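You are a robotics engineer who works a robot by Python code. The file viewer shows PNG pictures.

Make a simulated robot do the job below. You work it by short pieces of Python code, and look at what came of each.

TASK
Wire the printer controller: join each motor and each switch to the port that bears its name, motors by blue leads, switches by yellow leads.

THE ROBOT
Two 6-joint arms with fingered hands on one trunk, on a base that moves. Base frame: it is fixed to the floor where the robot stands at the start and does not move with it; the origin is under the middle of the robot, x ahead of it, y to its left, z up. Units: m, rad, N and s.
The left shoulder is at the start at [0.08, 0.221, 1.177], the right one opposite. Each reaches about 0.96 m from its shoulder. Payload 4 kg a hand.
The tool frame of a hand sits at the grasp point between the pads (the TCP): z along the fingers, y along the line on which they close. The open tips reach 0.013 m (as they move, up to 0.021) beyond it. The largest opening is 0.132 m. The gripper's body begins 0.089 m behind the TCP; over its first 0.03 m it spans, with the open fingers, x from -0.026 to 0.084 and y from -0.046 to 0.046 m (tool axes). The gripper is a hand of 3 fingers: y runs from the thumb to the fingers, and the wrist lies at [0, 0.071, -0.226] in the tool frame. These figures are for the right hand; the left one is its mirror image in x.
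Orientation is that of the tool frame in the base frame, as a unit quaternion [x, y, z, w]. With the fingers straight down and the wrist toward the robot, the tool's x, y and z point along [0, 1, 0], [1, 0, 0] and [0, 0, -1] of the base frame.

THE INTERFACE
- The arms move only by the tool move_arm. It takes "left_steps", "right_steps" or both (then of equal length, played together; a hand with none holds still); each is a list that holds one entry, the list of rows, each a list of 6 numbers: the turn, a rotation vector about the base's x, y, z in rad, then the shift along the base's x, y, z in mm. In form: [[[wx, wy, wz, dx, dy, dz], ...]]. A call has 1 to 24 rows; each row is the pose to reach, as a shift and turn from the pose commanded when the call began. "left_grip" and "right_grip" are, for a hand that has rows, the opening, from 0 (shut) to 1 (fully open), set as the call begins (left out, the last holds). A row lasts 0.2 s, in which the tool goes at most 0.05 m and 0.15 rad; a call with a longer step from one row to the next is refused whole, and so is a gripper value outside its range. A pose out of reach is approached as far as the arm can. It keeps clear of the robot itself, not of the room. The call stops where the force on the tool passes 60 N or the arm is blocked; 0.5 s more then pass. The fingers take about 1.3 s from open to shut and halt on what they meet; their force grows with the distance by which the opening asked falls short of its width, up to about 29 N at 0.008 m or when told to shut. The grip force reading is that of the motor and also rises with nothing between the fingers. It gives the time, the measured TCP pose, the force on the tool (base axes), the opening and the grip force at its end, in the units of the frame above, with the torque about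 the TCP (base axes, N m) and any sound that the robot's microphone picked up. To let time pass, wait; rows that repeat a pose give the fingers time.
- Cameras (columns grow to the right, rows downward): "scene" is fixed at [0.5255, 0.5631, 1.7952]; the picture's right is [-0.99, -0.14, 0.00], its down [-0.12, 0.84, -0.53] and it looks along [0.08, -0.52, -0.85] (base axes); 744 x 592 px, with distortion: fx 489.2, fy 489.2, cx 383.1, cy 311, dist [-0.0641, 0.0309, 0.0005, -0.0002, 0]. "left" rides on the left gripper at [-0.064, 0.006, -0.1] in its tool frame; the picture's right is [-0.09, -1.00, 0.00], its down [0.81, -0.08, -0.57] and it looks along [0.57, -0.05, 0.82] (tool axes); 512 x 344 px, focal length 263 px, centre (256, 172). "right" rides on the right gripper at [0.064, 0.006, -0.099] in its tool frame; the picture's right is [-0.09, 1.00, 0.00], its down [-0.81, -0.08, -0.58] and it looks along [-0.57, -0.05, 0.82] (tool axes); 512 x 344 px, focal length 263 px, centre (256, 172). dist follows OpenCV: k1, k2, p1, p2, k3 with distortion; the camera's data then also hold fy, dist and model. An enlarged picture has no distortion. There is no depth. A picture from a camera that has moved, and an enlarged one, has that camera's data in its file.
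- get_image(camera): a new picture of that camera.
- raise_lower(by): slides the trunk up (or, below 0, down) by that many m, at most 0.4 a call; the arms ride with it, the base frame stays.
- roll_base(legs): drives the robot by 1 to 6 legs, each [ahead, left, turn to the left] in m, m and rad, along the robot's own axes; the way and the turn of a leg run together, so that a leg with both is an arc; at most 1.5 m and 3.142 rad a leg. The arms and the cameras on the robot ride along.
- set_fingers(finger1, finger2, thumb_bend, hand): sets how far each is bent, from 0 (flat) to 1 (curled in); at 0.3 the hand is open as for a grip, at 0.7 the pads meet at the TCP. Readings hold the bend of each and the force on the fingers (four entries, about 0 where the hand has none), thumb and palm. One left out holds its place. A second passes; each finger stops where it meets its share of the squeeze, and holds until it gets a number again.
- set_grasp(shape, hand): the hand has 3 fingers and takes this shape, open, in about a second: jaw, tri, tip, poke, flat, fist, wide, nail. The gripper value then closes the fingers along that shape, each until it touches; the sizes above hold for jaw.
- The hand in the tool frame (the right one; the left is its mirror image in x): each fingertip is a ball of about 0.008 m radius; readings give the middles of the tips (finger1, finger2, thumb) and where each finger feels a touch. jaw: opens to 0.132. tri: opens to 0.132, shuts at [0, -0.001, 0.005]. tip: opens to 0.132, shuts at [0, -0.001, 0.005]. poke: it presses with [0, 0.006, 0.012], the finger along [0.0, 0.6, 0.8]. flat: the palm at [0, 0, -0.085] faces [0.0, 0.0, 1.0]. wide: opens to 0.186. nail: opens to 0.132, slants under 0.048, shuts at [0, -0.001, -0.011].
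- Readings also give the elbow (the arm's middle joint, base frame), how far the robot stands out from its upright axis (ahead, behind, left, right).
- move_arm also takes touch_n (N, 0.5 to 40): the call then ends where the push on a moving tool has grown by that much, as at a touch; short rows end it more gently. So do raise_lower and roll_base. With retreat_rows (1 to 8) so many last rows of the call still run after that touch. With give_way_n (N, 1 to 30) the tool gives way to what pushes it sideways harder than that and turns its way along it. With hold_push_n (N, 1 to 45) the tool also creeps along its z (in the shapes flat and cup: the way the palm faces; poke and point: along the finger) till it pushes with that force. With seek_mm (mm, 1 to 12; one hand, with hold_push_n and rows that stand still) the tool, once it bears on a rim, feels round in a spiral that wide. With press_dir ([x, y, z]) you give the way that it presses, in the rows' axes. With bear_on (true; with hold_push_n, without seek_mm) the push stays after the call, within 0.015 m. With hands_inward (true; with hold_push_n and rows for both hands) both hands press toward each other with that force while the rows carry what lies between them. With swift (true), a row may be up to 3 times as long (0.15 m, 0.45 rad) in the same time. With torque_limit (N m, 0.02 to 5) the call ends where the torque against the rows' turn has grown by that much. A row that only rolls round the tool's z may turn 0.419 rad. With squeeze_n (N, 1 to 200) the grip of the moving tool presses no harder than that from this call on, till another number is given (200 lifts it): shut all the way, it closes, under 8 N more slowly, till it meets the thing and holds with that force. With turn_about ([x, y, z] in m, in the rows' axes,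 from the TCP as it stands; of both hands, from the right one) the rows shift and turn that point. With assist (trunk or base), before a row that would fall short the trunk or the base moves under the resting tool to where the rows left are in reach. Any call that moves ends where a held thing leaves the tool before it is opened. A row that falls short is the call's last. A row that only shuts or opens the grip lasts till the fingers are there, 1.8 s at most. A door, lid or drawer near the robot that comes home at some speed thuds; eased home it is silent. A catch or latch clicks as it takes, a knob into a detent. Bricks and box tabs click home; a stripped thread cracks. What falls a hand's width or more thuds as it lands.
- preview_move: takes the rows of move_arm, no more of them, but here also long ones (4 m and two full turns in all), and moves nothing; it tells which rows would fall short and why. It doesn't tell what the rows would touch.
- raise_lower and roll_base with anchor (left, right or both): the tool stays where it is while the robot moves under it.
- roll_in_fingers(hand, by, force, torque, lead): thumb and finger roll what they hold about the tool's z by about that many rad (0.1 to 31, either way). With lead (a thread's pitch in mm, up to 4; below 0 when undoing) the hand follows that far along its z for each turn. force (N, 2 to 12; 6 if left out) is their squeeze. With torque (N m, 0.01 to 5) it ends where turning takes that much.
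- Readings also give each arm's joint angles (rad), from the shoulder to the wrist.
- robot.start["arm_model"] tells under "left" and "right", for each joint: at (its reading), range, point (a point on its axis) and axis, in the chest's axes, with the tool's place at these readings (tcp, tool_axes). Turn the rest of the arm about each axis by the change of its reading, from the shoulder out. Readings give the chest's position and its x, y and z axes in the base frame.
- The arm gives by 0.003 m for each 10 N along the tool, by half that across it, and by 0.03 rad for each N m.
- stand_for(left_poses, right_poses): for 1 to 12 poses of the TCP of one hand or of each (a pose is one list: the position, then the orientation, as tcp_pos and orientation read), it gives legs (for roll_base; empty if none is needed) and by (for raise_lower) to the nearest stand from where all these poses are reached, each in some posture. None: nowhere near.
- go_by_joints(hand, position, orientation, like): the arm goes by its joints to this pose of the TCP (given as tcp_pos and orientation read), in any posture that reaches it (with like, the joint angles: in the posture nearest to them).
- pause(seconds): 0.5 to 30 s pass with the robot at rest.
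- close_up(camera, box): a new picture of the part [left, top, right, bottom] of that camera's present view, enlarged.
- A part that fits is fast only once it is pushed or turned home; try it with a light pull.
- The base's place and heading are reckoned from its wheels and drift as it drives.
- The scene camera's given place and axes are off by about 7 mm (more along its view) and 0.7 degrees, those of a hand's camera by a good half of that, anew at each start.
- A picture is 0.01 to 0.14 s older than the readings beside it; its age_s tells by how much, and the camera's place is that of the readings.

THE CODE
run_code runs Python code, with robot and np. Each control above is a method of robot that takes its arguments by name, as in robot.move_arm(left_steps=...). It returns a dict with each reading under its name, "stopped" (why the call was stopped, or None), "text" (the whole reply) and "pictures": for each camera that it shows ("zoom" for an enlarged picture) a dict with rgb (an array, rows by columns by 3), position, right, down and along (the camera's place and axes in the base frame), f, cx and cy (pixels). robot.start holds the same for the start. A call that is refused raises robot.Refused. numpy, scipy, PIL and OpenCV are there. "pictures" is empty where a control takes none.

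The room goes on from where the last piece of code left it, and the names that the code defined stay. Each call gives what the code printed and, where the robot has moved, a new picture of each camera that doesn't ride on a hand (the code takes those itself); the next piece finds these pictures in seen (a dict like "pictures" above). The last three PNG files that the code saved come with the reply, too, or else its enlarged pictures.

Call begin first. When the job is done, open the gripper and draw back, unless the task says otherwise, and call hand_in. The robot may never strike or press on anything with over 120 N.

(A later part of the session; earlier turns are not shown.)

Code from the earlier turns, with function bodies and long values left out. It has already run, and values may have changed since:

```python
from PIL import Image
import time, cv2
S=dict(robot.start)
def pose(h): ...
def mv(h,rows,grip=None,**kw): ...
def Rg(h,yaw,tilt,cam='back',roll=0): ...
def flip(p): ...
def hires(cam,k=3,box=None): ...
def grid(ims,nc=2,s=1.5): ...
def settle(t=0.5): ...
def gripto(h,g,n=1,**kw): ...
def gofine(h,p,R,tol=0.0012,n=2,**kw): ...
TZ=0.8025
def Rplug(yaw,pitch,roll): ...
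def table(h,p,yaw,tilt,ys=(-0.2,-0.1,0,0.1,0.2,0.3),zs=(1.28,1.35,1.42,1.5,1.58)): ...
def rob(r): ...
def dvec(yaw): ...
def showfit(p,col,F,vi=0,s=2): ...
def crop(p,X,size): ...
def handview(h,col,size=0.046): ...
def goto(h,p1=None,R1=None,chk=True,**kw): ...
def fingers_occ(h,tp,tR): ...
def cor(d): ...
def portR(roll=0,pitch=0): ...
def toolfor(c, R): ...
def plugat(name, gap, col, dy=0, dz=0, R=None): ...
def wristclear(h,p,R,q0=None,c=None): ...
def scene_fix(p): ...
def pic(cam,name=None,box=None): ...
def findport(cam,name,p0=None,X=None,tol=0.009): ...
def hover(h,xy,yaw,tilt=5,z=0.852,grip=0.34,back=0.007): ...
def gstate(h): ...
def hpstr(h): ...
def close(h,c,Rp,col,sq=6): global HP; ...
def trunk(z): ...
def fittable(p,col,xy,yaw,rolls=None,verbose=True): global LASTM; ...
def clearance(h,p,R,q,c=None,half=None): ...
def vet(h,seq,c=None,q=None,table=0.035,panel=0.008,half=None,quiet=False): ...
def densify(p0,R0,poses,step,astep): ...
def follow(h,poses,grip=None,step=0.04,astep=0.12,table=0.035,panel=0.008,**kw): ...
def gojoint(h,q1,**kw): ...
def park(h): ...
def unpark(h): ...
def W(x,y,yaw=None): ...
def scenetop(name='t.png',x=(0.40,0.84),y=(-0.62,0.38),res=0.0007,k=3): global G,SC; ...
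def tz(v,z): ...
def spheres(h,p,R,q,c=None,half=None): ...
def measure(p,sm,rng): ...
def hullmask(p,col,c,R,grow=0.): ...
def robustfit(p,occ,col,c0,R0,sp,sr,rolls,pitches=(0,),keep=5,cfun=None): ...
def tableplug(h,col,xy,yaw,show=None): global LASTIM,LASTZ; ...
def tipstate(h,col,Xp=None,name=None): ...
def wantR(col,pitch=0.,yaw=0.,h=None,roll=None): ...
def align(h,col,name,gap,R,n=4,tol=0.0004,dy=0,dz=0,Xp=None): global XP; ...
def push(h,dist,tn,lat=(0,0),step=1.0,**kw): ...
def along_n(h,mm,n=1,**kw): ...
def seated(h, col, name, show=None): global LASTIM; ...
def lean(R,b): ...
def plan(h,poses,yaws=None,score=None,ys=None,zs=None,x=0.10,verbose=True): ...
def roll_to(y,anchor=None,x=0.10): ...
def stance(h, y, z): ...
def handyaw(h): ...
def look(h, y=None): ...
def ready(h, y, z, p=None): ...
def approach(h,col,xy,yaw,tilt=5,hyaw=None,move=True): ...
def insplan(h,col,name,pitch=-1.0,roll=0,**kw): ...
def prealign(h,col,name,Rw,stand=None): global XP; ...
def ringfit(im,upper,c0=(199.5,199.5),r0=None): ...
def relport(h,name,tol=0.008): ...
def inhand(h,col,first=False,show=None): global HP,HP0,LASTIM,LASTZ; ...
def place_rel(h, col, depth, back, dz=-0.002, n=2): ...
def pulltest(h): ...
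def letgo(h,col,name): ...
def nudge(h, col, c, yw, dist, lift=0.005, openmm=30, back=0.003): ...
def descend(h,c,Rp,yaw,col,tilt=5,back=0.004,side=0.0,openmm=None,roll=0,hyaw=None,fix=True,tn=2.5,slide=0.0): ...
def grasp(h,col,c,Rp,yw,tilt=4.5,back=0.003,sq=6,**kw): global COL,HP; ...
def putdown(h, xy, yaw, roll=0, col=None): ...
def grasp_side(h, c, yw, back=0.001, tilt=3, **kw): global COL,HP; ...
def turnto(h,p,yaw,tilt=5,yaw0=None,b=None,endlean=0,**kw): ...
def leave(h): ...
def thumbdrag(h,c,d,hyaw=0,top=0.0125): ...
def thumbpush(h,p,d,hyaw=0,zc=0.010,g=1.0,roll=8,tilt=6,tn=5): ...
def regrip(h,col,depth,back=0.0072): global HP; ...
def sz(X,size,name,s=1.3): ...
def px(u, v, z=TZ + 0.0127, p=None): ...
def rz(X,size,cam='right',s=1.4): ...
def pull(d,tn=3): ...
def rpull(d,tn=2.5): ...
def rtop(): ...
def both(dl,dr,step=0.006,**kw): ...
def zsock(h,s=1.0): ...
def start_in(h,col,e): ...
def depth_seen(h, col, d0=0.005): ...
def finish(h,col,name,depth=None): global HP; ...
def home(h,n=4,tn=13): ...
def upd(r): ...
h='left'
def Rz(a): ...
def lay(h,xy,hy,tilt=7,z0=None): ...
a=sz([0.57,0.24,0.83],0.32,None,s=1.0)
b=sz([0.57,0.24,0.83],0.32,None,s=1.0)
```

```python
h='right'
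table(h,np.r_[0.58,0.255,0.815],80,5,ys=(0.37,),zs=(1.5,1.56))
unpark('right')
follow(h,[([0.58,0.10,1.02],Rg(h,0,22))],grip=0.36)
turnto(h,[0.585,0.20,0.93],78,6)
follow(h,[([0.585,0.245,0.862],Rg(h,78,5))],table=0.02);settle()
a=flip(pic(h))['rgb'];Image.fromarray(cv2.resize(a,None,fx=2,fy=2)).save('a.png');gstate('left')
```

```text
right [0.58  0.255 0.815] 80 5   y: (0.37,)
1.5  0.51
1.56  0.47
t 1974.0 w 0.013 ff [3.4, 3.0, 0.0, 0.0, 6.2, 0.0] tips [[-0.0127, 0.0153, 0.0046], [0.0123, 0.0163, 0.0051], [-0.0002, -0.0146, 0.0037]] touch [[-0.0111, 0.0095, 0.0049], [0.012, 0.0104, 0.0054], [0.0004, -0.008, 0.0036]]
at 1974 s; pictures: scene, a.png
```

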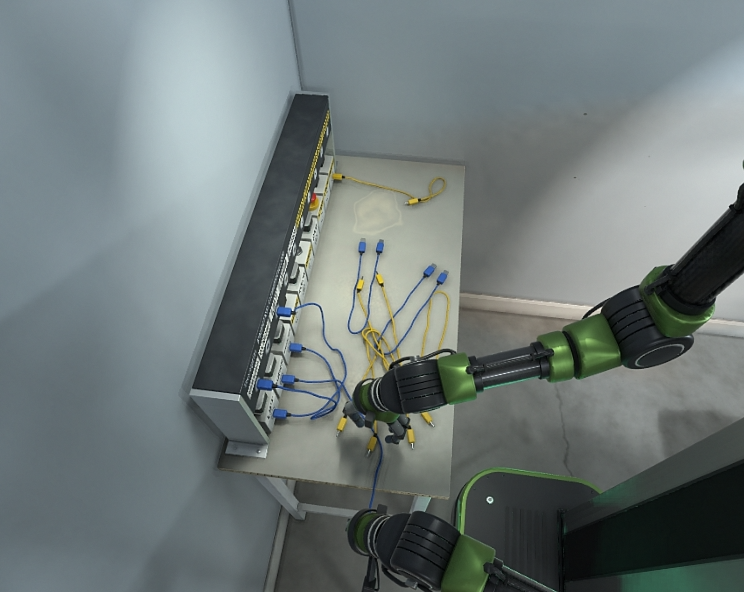

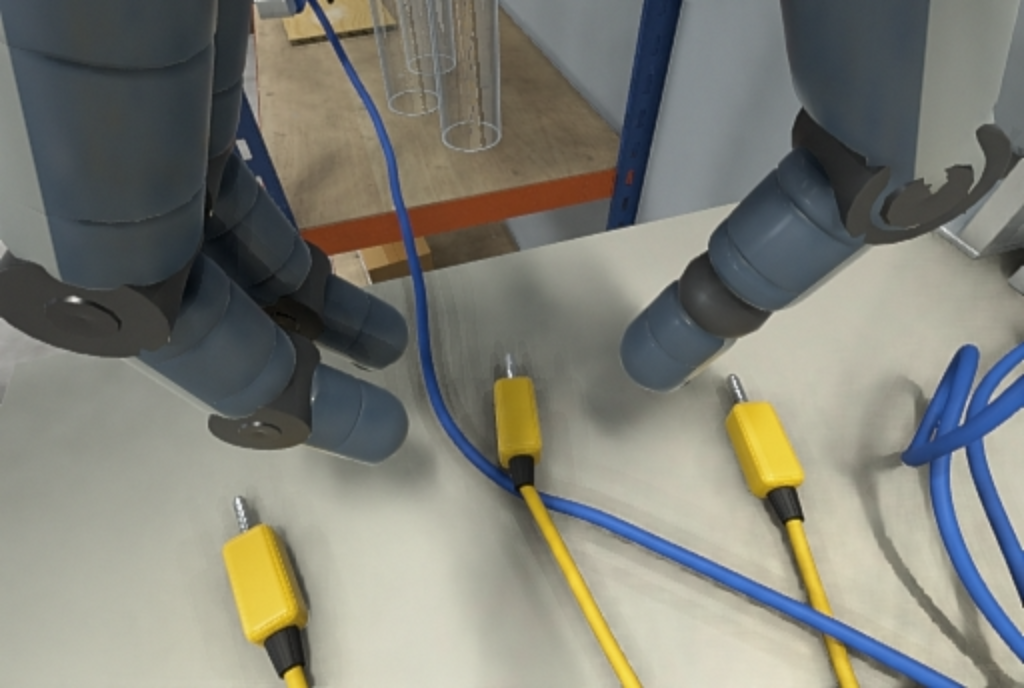

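```python
p0=pic(h)
X0=px(525/2,493/2,TZ+.006);P1=px(577/2,582/2,TZ+.003);P2=px(630/2,684/2,TZ+.002);print(X0,P1,P2)
d=P1-P2;ya=np.degrees(np.arctan2(d[1],d[0]));print(ya,np.linalg.norm(P1-X0))
P=P1-dvec(ya)*0.006
gripto(h,0.05,squeeze_n=6);settle();gstate(h)
R=Rg(h,ya,3,roll=6);th=R@np.array(S[h+'_fingertips'][2]);print([R@np.array(t) for t in S[h+'_fingertips']])
follow(h,[(tz(P,0.04)-th,R)],table=0.01);gofine(h,tz(P,0.022)-th,R,step=0.008,tol=0.0006)
a=flip(pic(h))['rgb']
r=mv(h,[[0,0,0,0,0,-.8*k] for k in range(1,20)],touch_n=3);settle()
print('thumb z',(pose(h)[0]+th)[2]-TZ,S[h+'_finger forces'],S[h+'_mean force'],S[h+'_touch'])
b=flip(pic(h))['rgb'];Image.fromarray(grid([a,b],2,1.6)).save('a.png')
```

```text
[0.5873 0.2382 0.8085] [0.5931 0.2123 0.8055] [0.5968 0.1877 0.8045]
98.55498823304211 0.026765715274118435
t 1976.5 w 0.0063 ff [0.0, 0.0, 0.1, 0.0, 0.1, 0.0] tips [[0.0126, 0.0127, 0.0062], [-0.0127, 0.0108, 0.005], [-0.0003, -0.0134, 0.0032]] touch [[0.0101, 0.0062, 0.0052], [-0.0118, 0.0076, 0.0051], [0.0001, -0.0075, 0.0044]]
[array([-0.0114, -0.0141, -0.0055]), array([-0.013 ,  0.0111, -0.0032]), array([ 0.0128,  0.0024, -0.0046])]
Traceback (most recent call last):
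  File "code222", line 7, in <module>
    follow(h,[(tz(P,0.04)-th,R)],table=0.01);gofine(h,tz(P,0.022)-th,R,step=0.008,tol=0.0006)
    ~~~~~~^^^^^^^^^^^^^^^^^^^^^^^^^^^^^^^^^^
  File "code61", line 39, in follow
    vet(h,seq,table=table,panel=panel,half=None if grip is None else max(grip*.066,S[h+'_width']/2)+.008)
    ~~~^^^^^^^^^^^^^^^^^^^^^^^^^^^^^^^^^^^^^^^^^^^^^^^^^^^^^^^^^^^^^^^^^^^^^^^^^^^^^^^^^^^^^^^^^^^^^^^^^^
  File "code61", line 23, in vet
    if e>0.003 or np.abs(q1-q).max()>0.7: raise RuntimeError('unreachable %s %s e=%.4f q=%s'%(h,p.round(3),e,q1.round(2)))
                                          ^^^^^^^^^^^^^^^^^^^^^^^^^^^^^^^^^^^^^^^^^^^^^^^^^^^^^^^^^^^^^^^^^^^^^^^^^^^^^^^^
RuntimeError: unreachable right [0.581 0.204 0.847] e=0.0542 q=[-0.13  0.01  0.    1.35  0.07 -0.77 -3.  ]
at 1977 s; pictures: scene
```

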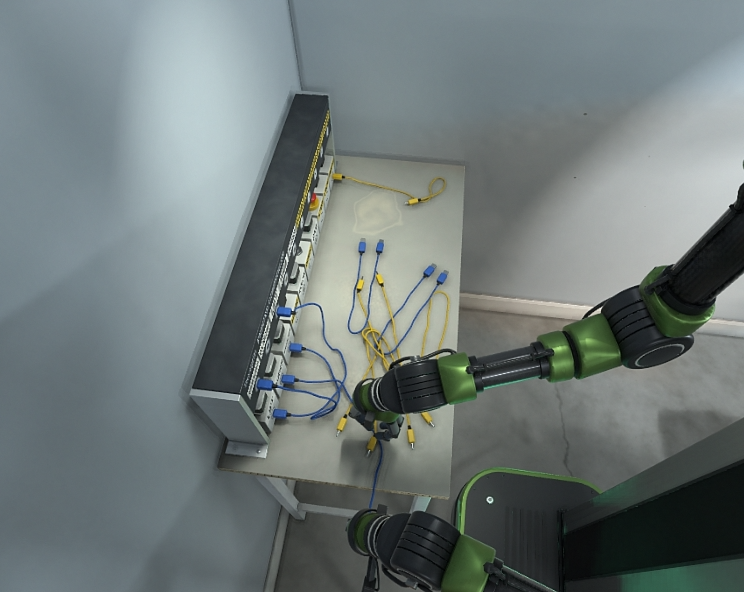

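```python
gripto(h,0.16,squeeze_n=6);settle()
R=Rg(h,78,3,roll=6);th=R@np.array(S[h+'_fingertips'][2]);print([R@np.array(t) for t in S[h+'_fingertips']])
follow(h,[(tz(P,0.04)-th,R)],table=0.01);gofine(h,tz(P,0.022)-th,R,step=0.008,tol=0.0006)
a=flip(pic(h))['rgb']
r=mv(h,[[0,0,0,0,0,-.8*k] for k in range(1,20)],touch_n=3);settle()
print('thumb z',(pose(h)[0]+th)[2]-TZ,S[h+'_finger forces'],S[h+'_mean force'],S.get(h+'_touch'))
b=flip(pic(h))['rgb'];Image.fromarray(grid([a,b],2,1.6)).save('a.png')
```

```text
[array([-0.0209, -0.0083, -0.0047]), array([-0.0158,  0.0155, -0.0024]), array([ 0.019 , -0.004 , -0.0068])]
thumb z 0.009431173876695342 [0.1, 0.0, 0.0, 0.1, 0.1, 0.1] [-0.35, 0.49, 0.52] [[0.0101, 0.0062, 0.0052], [-0.0118, 0.0076, 0.0051], [0.0001, -0.0075, 0.0044]]
at 1987 s; pictures: scene, a.png
```

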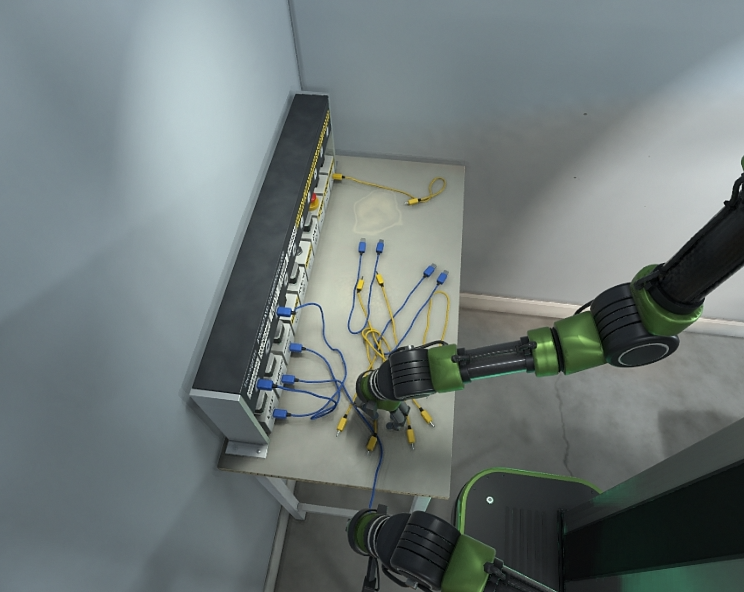

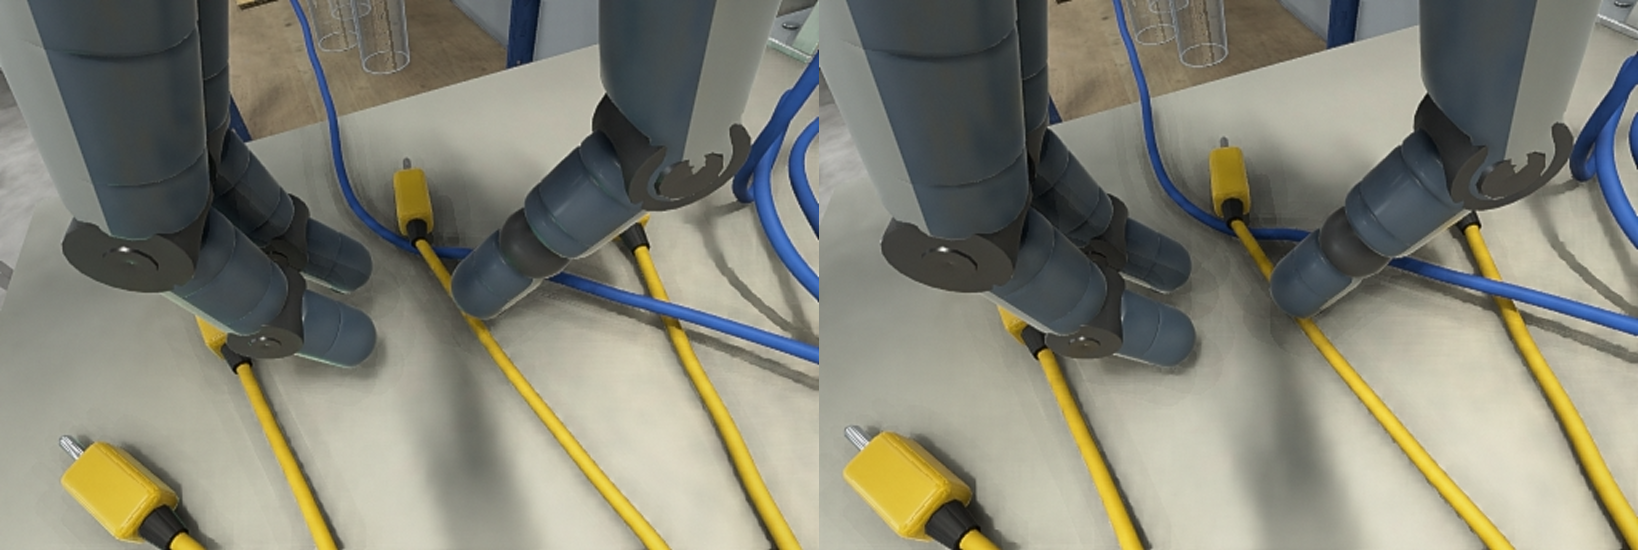

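```python
for i in range(4):
    if S['right_finger forces'][4]>2.3: break
    mv('right',[[0,0,0,0,0,-0.7]]);settle();print(S['right_finger forces'],S['right_mean force'])
h='left'
r=pull([0.03,0.02,0.08],tn=2.5)
a=flip(pic('right'))['rgb'];Image.fromarray(cv2.resize(a,None,fx=2,fy=2)).save('a.png')
```

```text
[0.0, 0.1, 0.0, 0.0, 0.0, 0.0] [0.23, -0.28, 1.77]
[0.0, 0.0, 0.0, 0.0, 0.0, 0.1] [0.7, -0.45, 3.68]
[0.1, 0.0, 0.0, 0.0, 0.0, 0.0] [0.44, -0.48, 4.19]
[0.0, 0.0, 0.0, 0.0, 0.1, 0.0] [0.38, -0.04, 5.32]
ok [0.5793 0.4594 0.9705] [-0.17, -0.19, 0.44] [0.1, 0.0, 0.0, 0.1, 0.1, 0.0] [0.84, 0.46, 3.97] []
at 1996 s; pictures: scene, a.png
```

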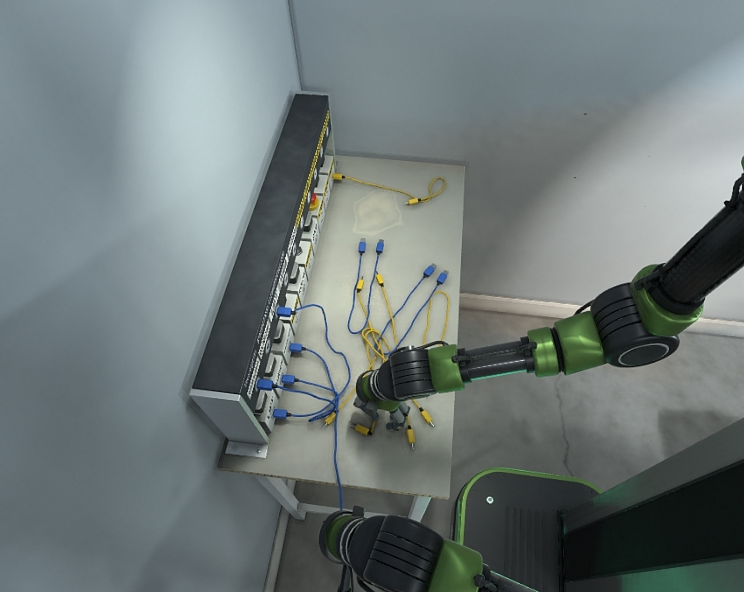

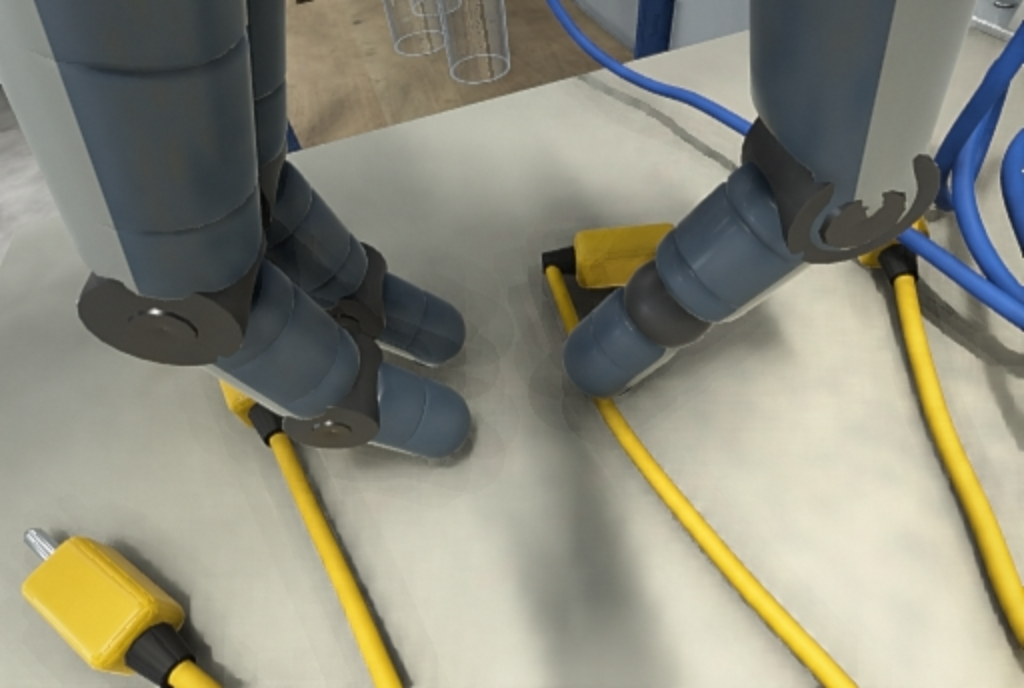

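```python
h='right'
mv(h,[[0,0,0,0,0,3*k] for k in range(1,11)]);gripto(h,0.36)
follow(h,[([0.57,0.15,0.92],Rg(h,70,6))],table=0.01)
turnto(h,[0.58,0.0,1.02],0,22)
sz([0.62,0.24,0.83],0.32,'b.png',s=1.4);gstate('left')
```

```text
t 2003.8 w 0.0136 ff [2.9, 3.2, 0.0, 0.0, 6.2, 0.0] tips [[-0.0127, 0.0153, 0.0046], [0.0123, 0.0163, 0.0051], [-0.0002, -0.0146, 0.0037]] touch [[-0.0112, 0.0091, 0.0057], [0.0121, 0.0091, 0.0055], [0.0001, -0.0069, 0.0044]]
at 2004 s; pictures: scene, b.png
```

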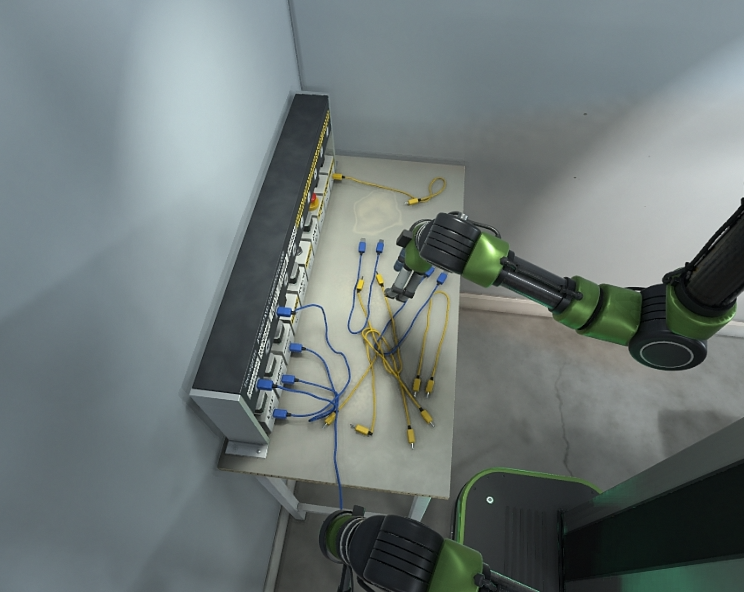

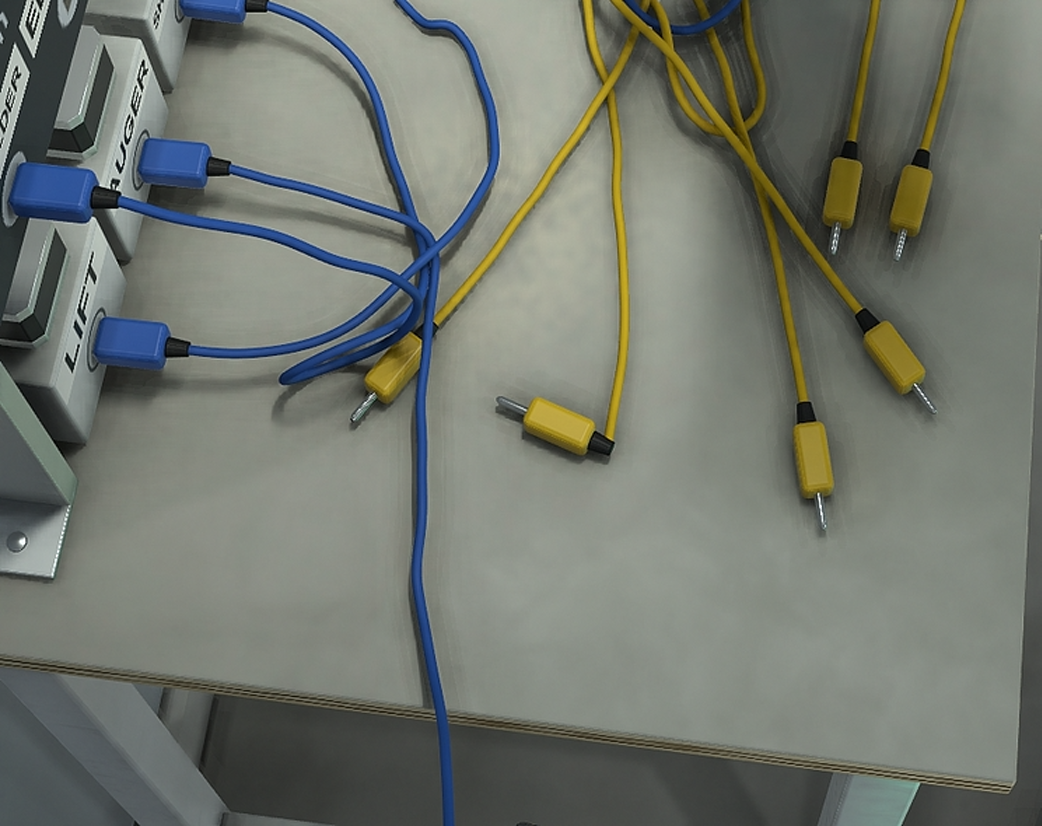

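```python
park('right');h='left';COL='b'
follow(h,[([0.62,0.40,1.04],Rg(h,-88,10)),([0.71,0.39,1.03],Rg(h,-75,10))],table=0.015,panel=0.01,step=0.015,touch_n=3);settle();print(S['left_mean force'])
a=sz([0.66,0.25,0.83],0.30,None,s=1.0)
follow(h,[([0.71,0.40,0.93],Rg(h,-78,8))],table=0.015,panel=0.01,step=0.015,touch_n=3);settle();print(S['left_mean force'])
b=sz([0.66,0.25,0.83],0.30,None,s=1.0);Image.fromarray(grid([a,b],2,1)).save('b.png');gstate(h)
```

```text
[-0.18, 0.0, -0.32]
[-0.29, 0.41, 0.03]
t 2024.8 w 0.0136 ff [3.2, 2.9, 0.0, 0.0, 6.1, 0.1] tips [[-0.0127, 0.0153, 0.0046], [0.0123, 0.0163, 0.0051], [-0.0002, -0.0146, 0.0037]] touch [[-0.0113, 0.0095, 0.0049], [0.0119, 0.0095, 0.0051], [-0.0001, -0.0076, 0.0041]]
at 2025 s; pictures: scene, b.png
```

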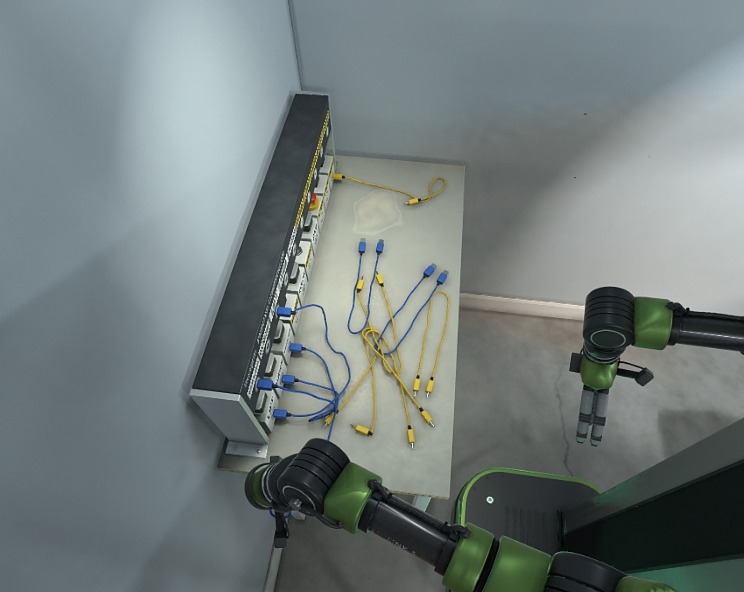

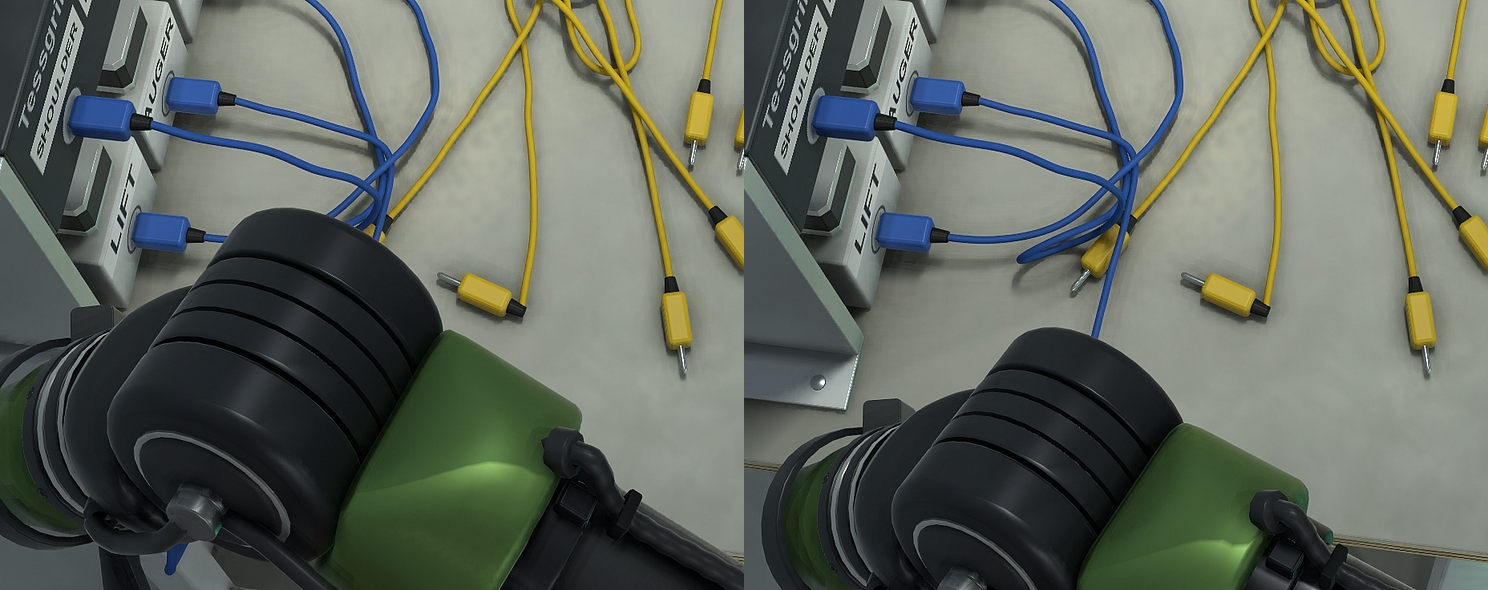

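```python
a=flip(hires('left',2))['rgb'];Image.fromarray(a).save('a.png')
```

```text
at 2025 s; pictures: a.png
```

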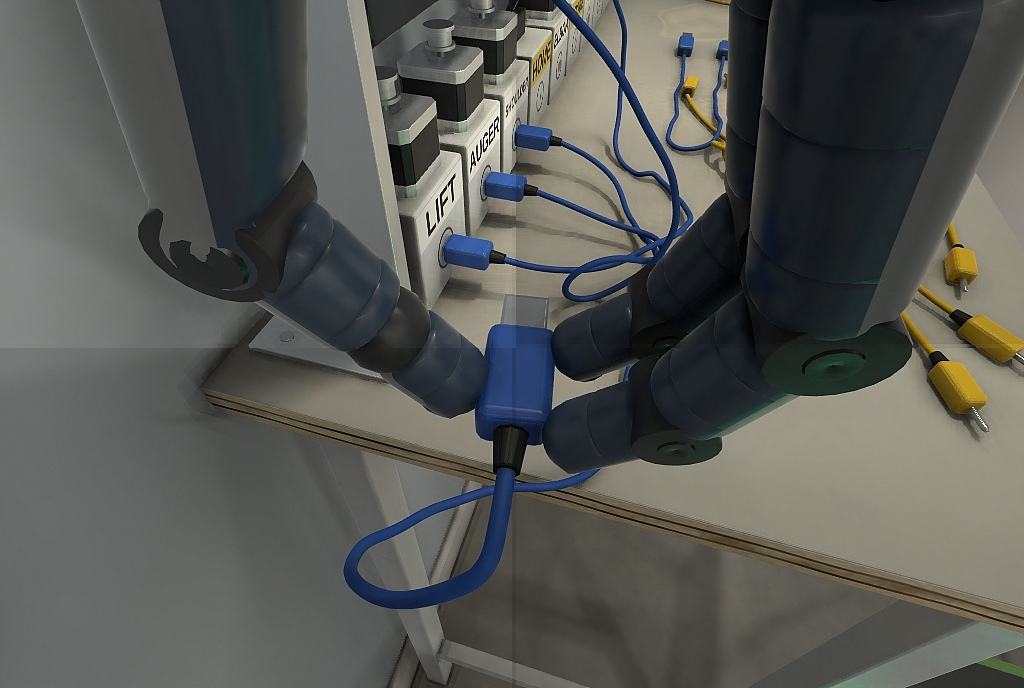

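```python
follow(h,[([0.63,0.37,0.885],Rg(h,-95,7))],table=0.015,panel=0.01,step=0.015,touch_n=3);settle()
inhand(h,'b')
c,Rp,ywp=putdown(h,[0.565,0.312],-103,col='b')
follow(h,[([0.55,0.33,0.95],Rg(h,-80,10))],table=0.015)
turnto(h,[0.55,0.40,1.03],-10,22)
sz([0.62,0.25,0.83],0.34,'b.png',s=1.3);
```

```text
q 0.66 out 0.003 in hand: fwd,left,up [ 0.6 -1.6 -6.3] yaw -0.4 pitch(down) 8.0 roll 1.9
table fit q 0.80 out 0.000 [0.5583 0.3112 0.8108] yaw,pitch(down),roll [-93.6  -0.1  51. ]
at 2047 s; pictures: scene, b.png
```

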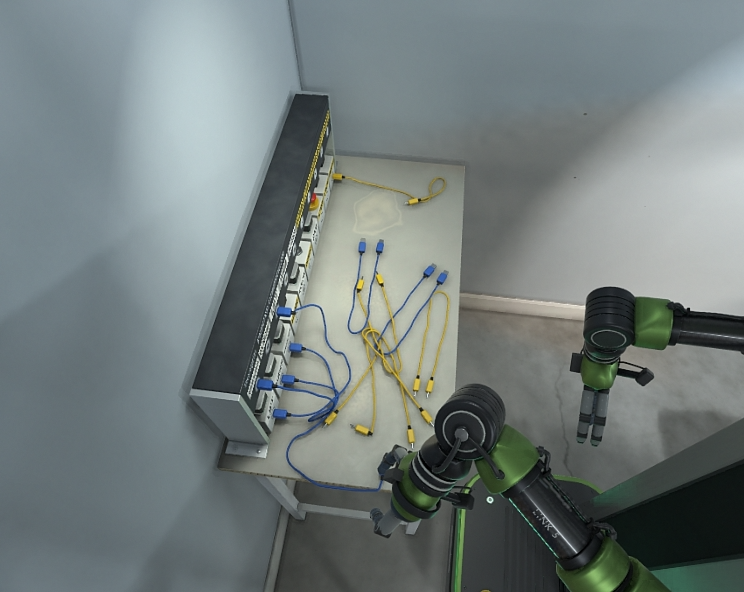

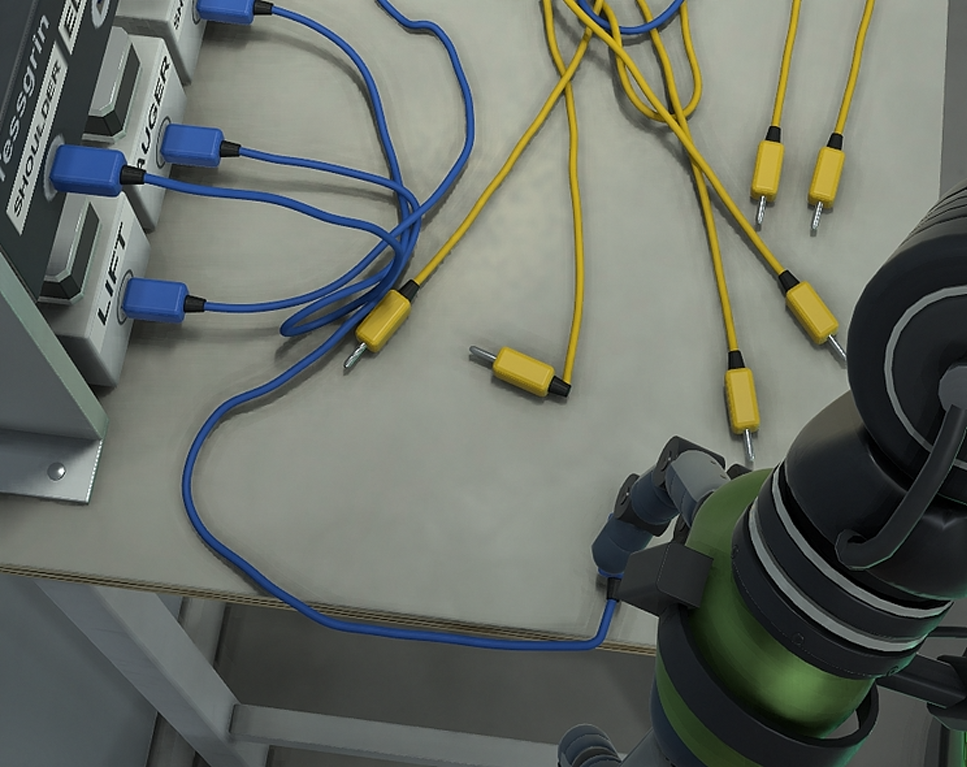

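```python
follow(h,[([0.55,0.12,1.05],Rg(h,-10,22))])
settle(2)
sz([0.63,0.32,0.81],0.22,'b.png',s=1.3);
```

```text
at 2051 s; pictures: scene, b.png
```

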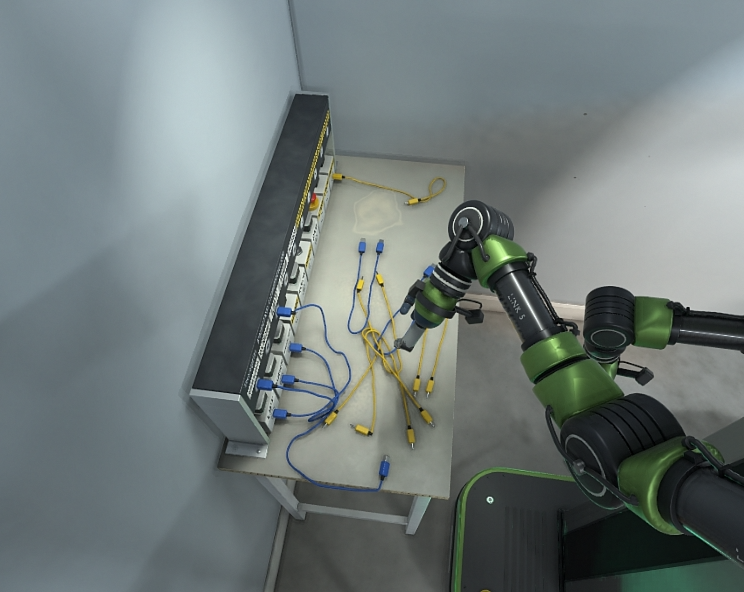

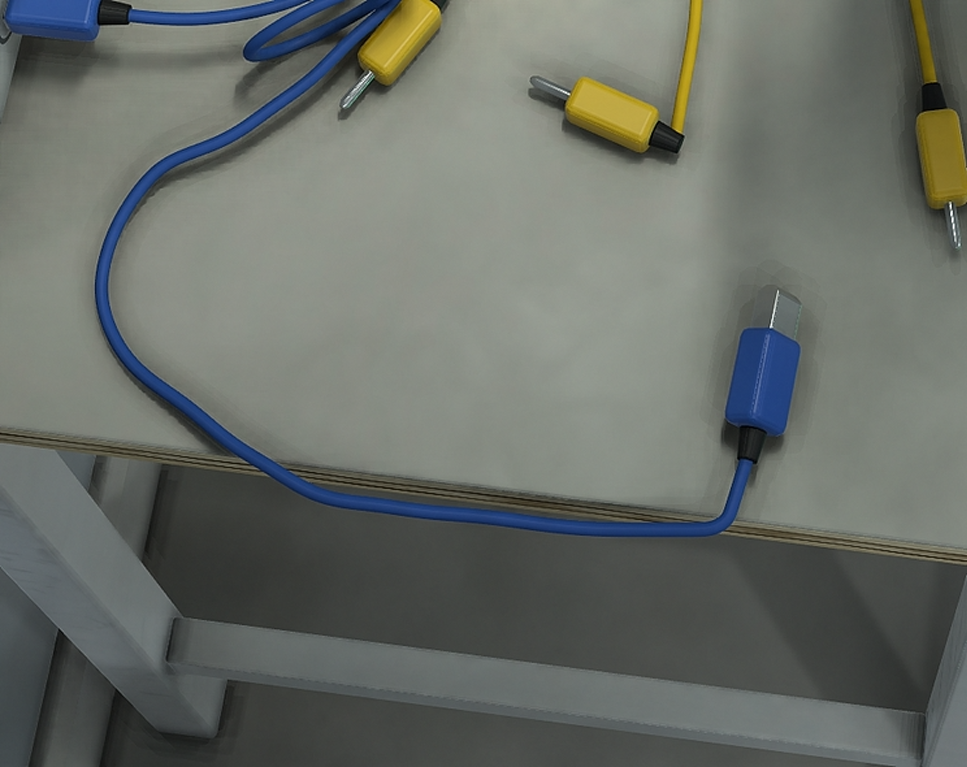

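```python
h='left'
c,Rp,ywp=approach(h,'b',(0.688,-0.232),-88)
a=flip(pic(h))['rgb'];Image.fromarray(grid([cv2.resize(a,None,fx=1.5,fy=1.5),LASTIM],2,1)).save('a.png')
```

```text
stance y 0.04 z 1.30 margin 0.36 [-0.84  0.87  0.    0.92 -0.49 -1.28 -2.22]
Traceback (most recent call last):
  File "code76", line 71, in ready
    gojoint(h,READY[h],grip=0.4)
    ~~~~~~~^^^^^^^^^^^^^^^^^^^^^
  File "code61", line 52, in gojoint
    return follow(h,[fk(h,q0+(q1-q0)*k/n)[:2] for k in range(1,n+1)],**kw)
  File "code61", line 39, in follow
    vet(h,seq,table=table,panel=panel,half=None if grip is None else max(grip*.066,S[h+'_width']/2)+.008)
    ~~~^^^^^^^^^^^^^^^^^^^^^^^^^^^^^^^^^^^^^^^^^^^^^^^^^^^^^^^^^^^^^^^^^^^^^^^^^^^^^^^^^^^^^^^^^^^^^^^^^^
  File "code61", line 28, in vet
    if bad: raise RuntimeError('too close %s %s'%(h,bad))
            ^^^^^^^^^^^^^^^^^^^^^^^^^^^^^^^^^^^^^^^^^^^^^
RuntimeError: too close left {'shelf': np.float64(-0.017)}
at 2051 s; pictures: none, as the robot has not moved
```

```python
roll_to(0.04)
follow(h,[([0.62,-0.18,1.03],Rg(h,0,28))],grip=1.0);look(h)
gripto(h,0.36)
xy,yw=W(0.688,-0.232,-88)
turnto(h,[0.66,-0.22,1.0],yw,8)
stance(h,0.04,1.36)
follow(h,[(np.r_[xy,0.90],Rg(h,yw,5)),(np.r_[xy,0.855],Rg(h,yw,5))],table=0.02);settle()
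c,Rp,ywp=tableplug(h,'b',xy,yw)
a=flip(pic(h))['rgb'];Image.fromarray(grid([cv2.resize(a,None,fx=1.5,fy=1.5),LASTIM],2,1)).save('a.png')
```

```text
loc 8 ports; d [ 0.011   0.0034  0.0072  0.0003 -0.0014  0.0003  0.0009] med res mm 0.013
table fit q 0.73 out 0.001 [ 0.6943 -0.2342  0.8097] yaw,pitch(down),roll [-87.8  -3.   -3.9]
at 2070 s; pictures: scene, a.png
```

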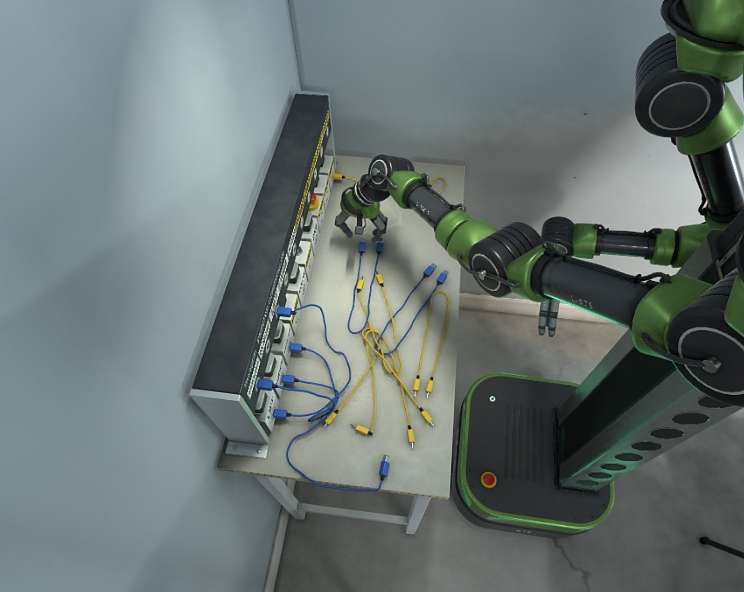

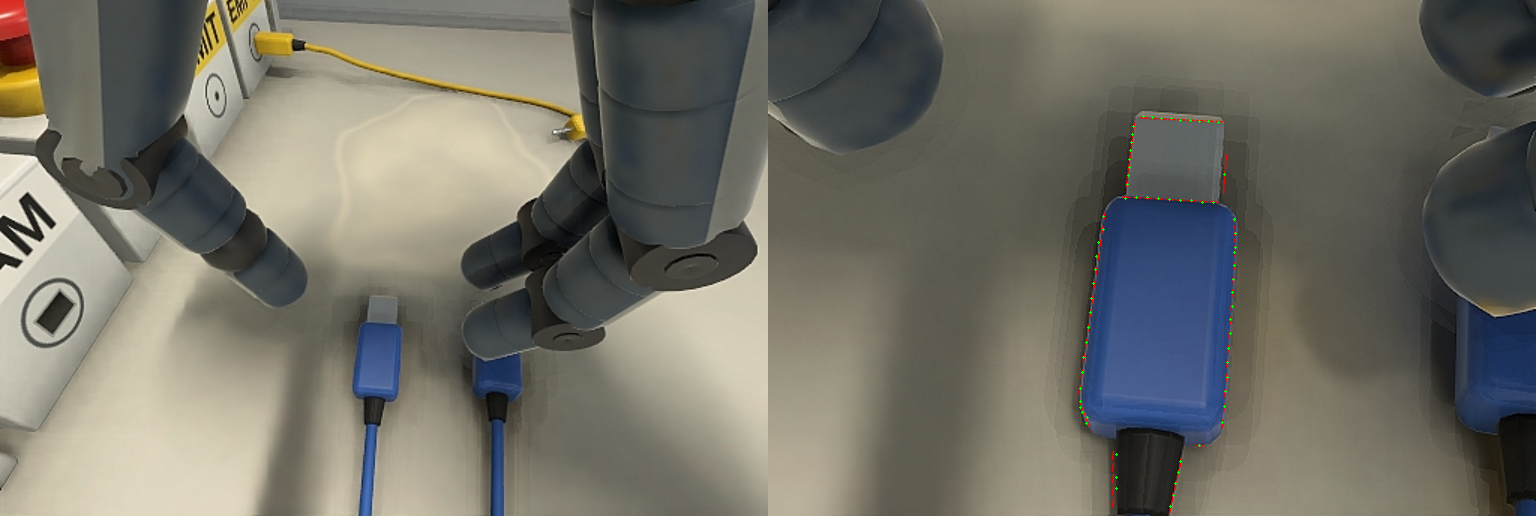

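```python
grasp(h,'b',c,Rplug(np.radians(ywp),0,0),ywp,back=0.004)
Rw,y,z=insplan(h,'b','uELBOW',pitch=1.2,ys=np.arange(-0.16,0.2,0.04))
```

```text
down: err [ 0.1 -0. ] z-TZ 13.6 F [0.07, 0.39, 0.74] [0.6, 0.0, 0.0, 0.0, 0.0, 0.0] touched
t 2083.3 w 0.0145 ff [2.9, 2.9, 0.1, 0.0, 5.8, 0.1] tips [[-0.0122, 0.0141, 0.005], [0.0121, 0.014, 0.0051], [0.001, -0.0157, 0.0041]] touch [[-0.01, 0.0076, 0.0042], [0.011, 0.007, 0.0049], [-0.0002, -0.0088, 0.0039]]
q 0.73 out 0.002 in hand: fwd,left,up [ 2.9  0.3 -5.9] yaw 1.4 pitch(down) -2.2 roll 1.3
stance y -0.16 z 1.54 margin 0.30 [ 0.05  0.71  0.    0.77 -0.68 -1.48 -1.57]
{'e': np.float64(0.0001), 'm': np.float64(0.47), 'wrist': np.float64(-0.0189), 'wz': np.float64(1.211), 'palm': np.float64(-0.0084), 'q': array([ 0.05,  0.71,  0.  ,  0.77, -0.68, -1.48, -1.57])}
at 2083 s; pictures: scene, a.png
```

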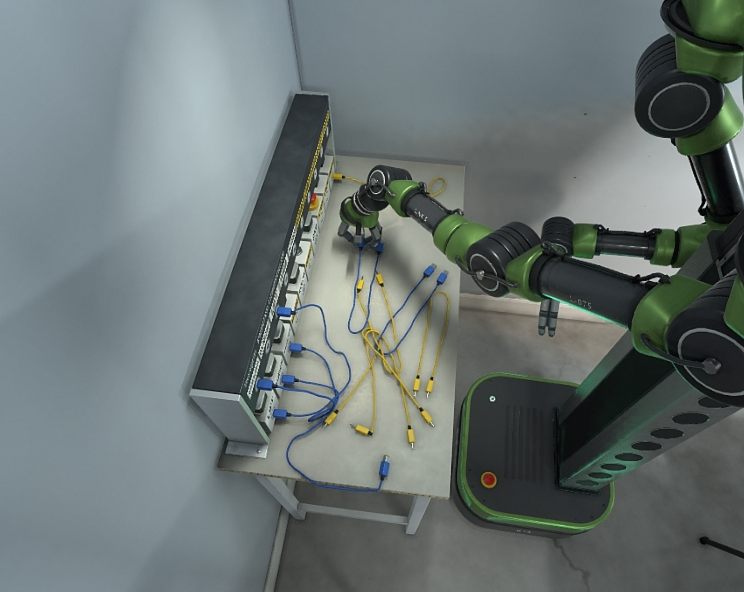

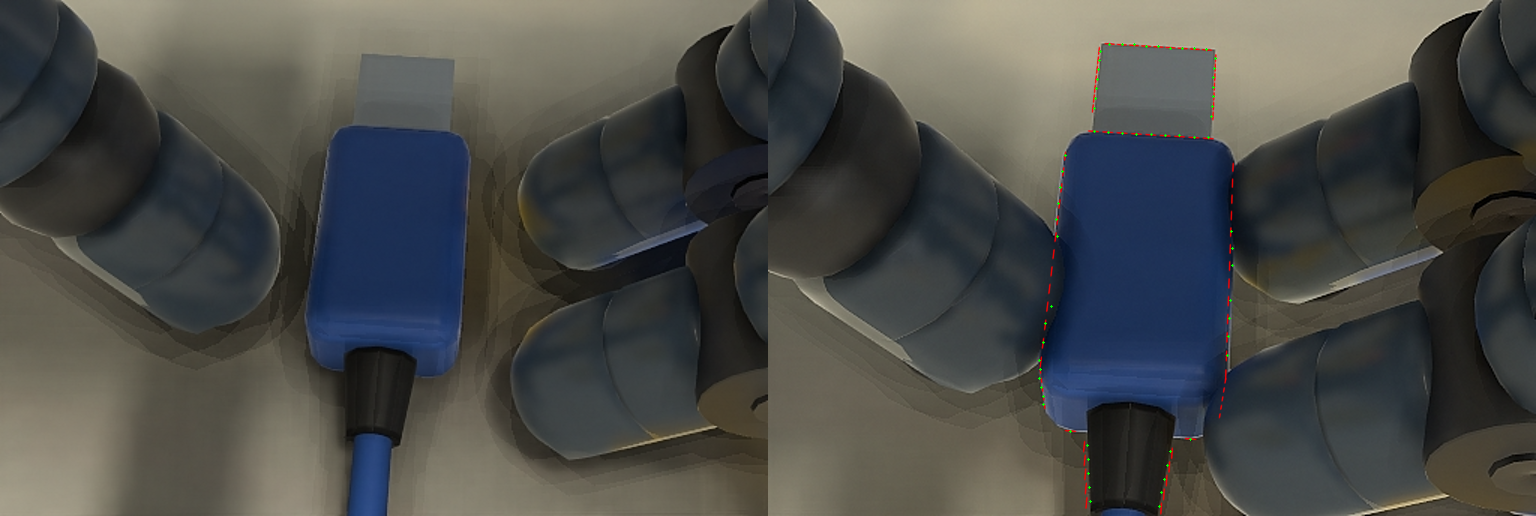

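```python
follow(h,[([0.705,-0.205,0.89],Rg(h,-75,8))],table=0.015,step=0.015)
stance(h,-0.03,1.50)
follow(h,[([0.715,-0.14,0.97],Rg(h,-45,12))],step=0.02)
stance(h,-0.03,1.58)
follow(h,[([0.71,-0.04,1.04],Rg(h,-15,18)),([0.70,0.08,1.05],Rg(h,0,18))],step=0.02,touch_n=3);settle();gstate(h)
sz([0.68,-0.03,0.85],0.42,'b.png',s=1.3);
```

```text
t 2105.6 w 0.0141 ff [2.5, 1.5, 0.0, 0.1, 3.9, 0.0] tips [[-0.0122, 0.0141, 0.005], [0.0121, 0.014, 0.0051], [0.001, -0.0157, 0.0041]] touch [[-0.0093, 0.0078, 0.0045], [0.0103, 0.0066, 0.0054], [0.0007, -0.0086, 0.004]]
at 2106 s; pictures: scene, b.png
```

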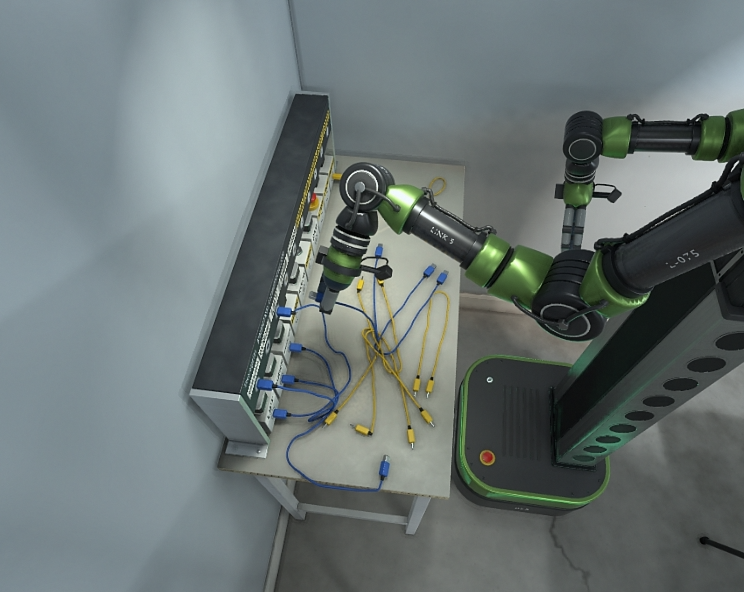

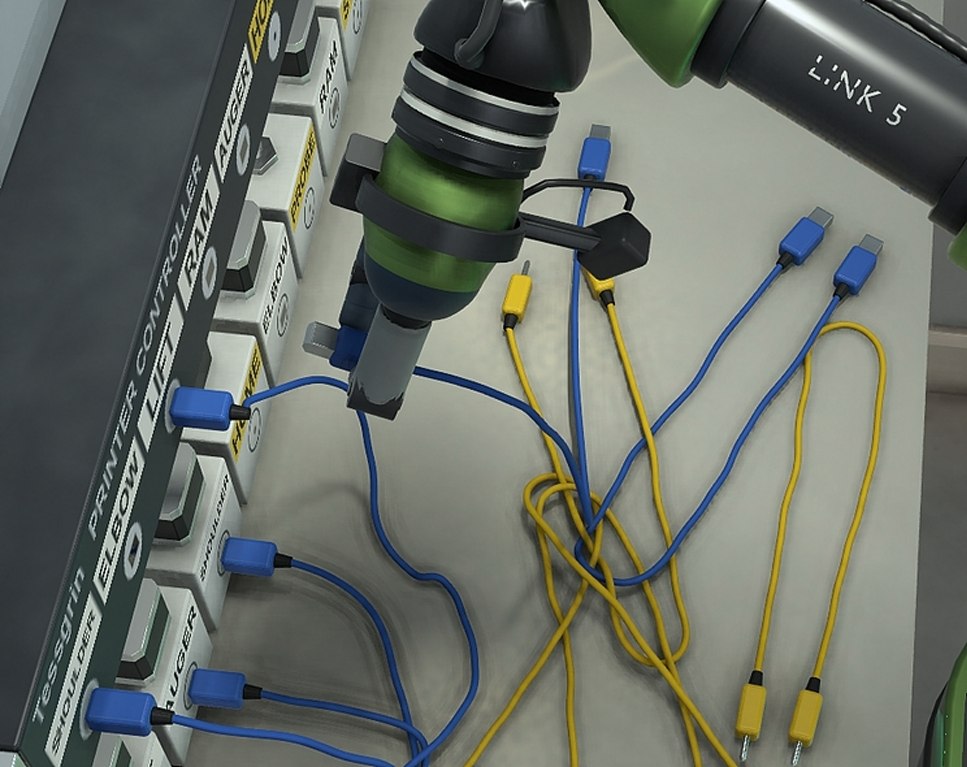

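```python
gripto(h,0.0,squeeze_n=7);settle();gstate(h);inhand(h,'b')
Rw=wantR('b',pitch=1.2,h=h)
e,Rw=prealign(h,'b','uELBOW',Rw)
a=flip(pic(h))['rgb'];Image.fromarray(grid([cv2.resize(a,None,fx=1.4,fy=1.4),zsock(h,1.4)],2,1)).save('a.png')
```

```text
t 2107.5 w 0.0156 ff [2.7, 1.5, 0.0, 0.0, 4.1, 0.0] tips [[-0.0122, 0.0141, 0.005], [0.0121, 0.014, 0.0051], [0.0003, -0.017, 0.0028]] touch [[-0.0087, 0.0085, 0.0053], [0.0111, 0.0069, 0.0051], [-0.0005, -0.0104, 0.0037]]
q 0.73 out 0.000 in hand: fwd,left,up [ 3.6  0.7 -6. ] yaw 1.1 pitch(down) -0.3 roll 3.1
loc 4 ports; d [ 0.0001  0.0004 -0.0003  0.001  -0.0018 -0.0001  0.    ] med res mm 0.01
q 0.68 out 0.050 in hand: fwd,left,up [ 3.6  0.6 -6. ] yaw 1.6 pitch(down) -2.5 roll 4.5
q 0.72 out 0.054 in hand: fwd,left,up [ 3.   1.2 -6. ] yaw 2.5 pitch(down) -3.0 roll -0.4
  seen [-0.1  0.2 -0.1] tip rel [-16.5  -0.3   1.1] ypr [ 0.8 -2.2 -4.9]
  seen [0.2 0.4 0.4] tip rel [-11.   -1.2  -0.4] ypr [ 0.3 -1.  -0.1]
q 0.65 out 0.037 in hand: fwd,left,up [ 3.2  0.7 -5.9] yaw 1.5 pitch(down) -3.2 roll -2.3
  seen [0.2 0.4 0.4] tip rel [-10.8  -2.2  -0.2] ypr [-0.8 -1.2 -2. ]
  seen [-0.   1.4  0.6] tip rel [-10.8   0.4   0.2] ypr [-0.1 -1.4 -0.2]
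at 2116 s; pictures: scene, a.png
```

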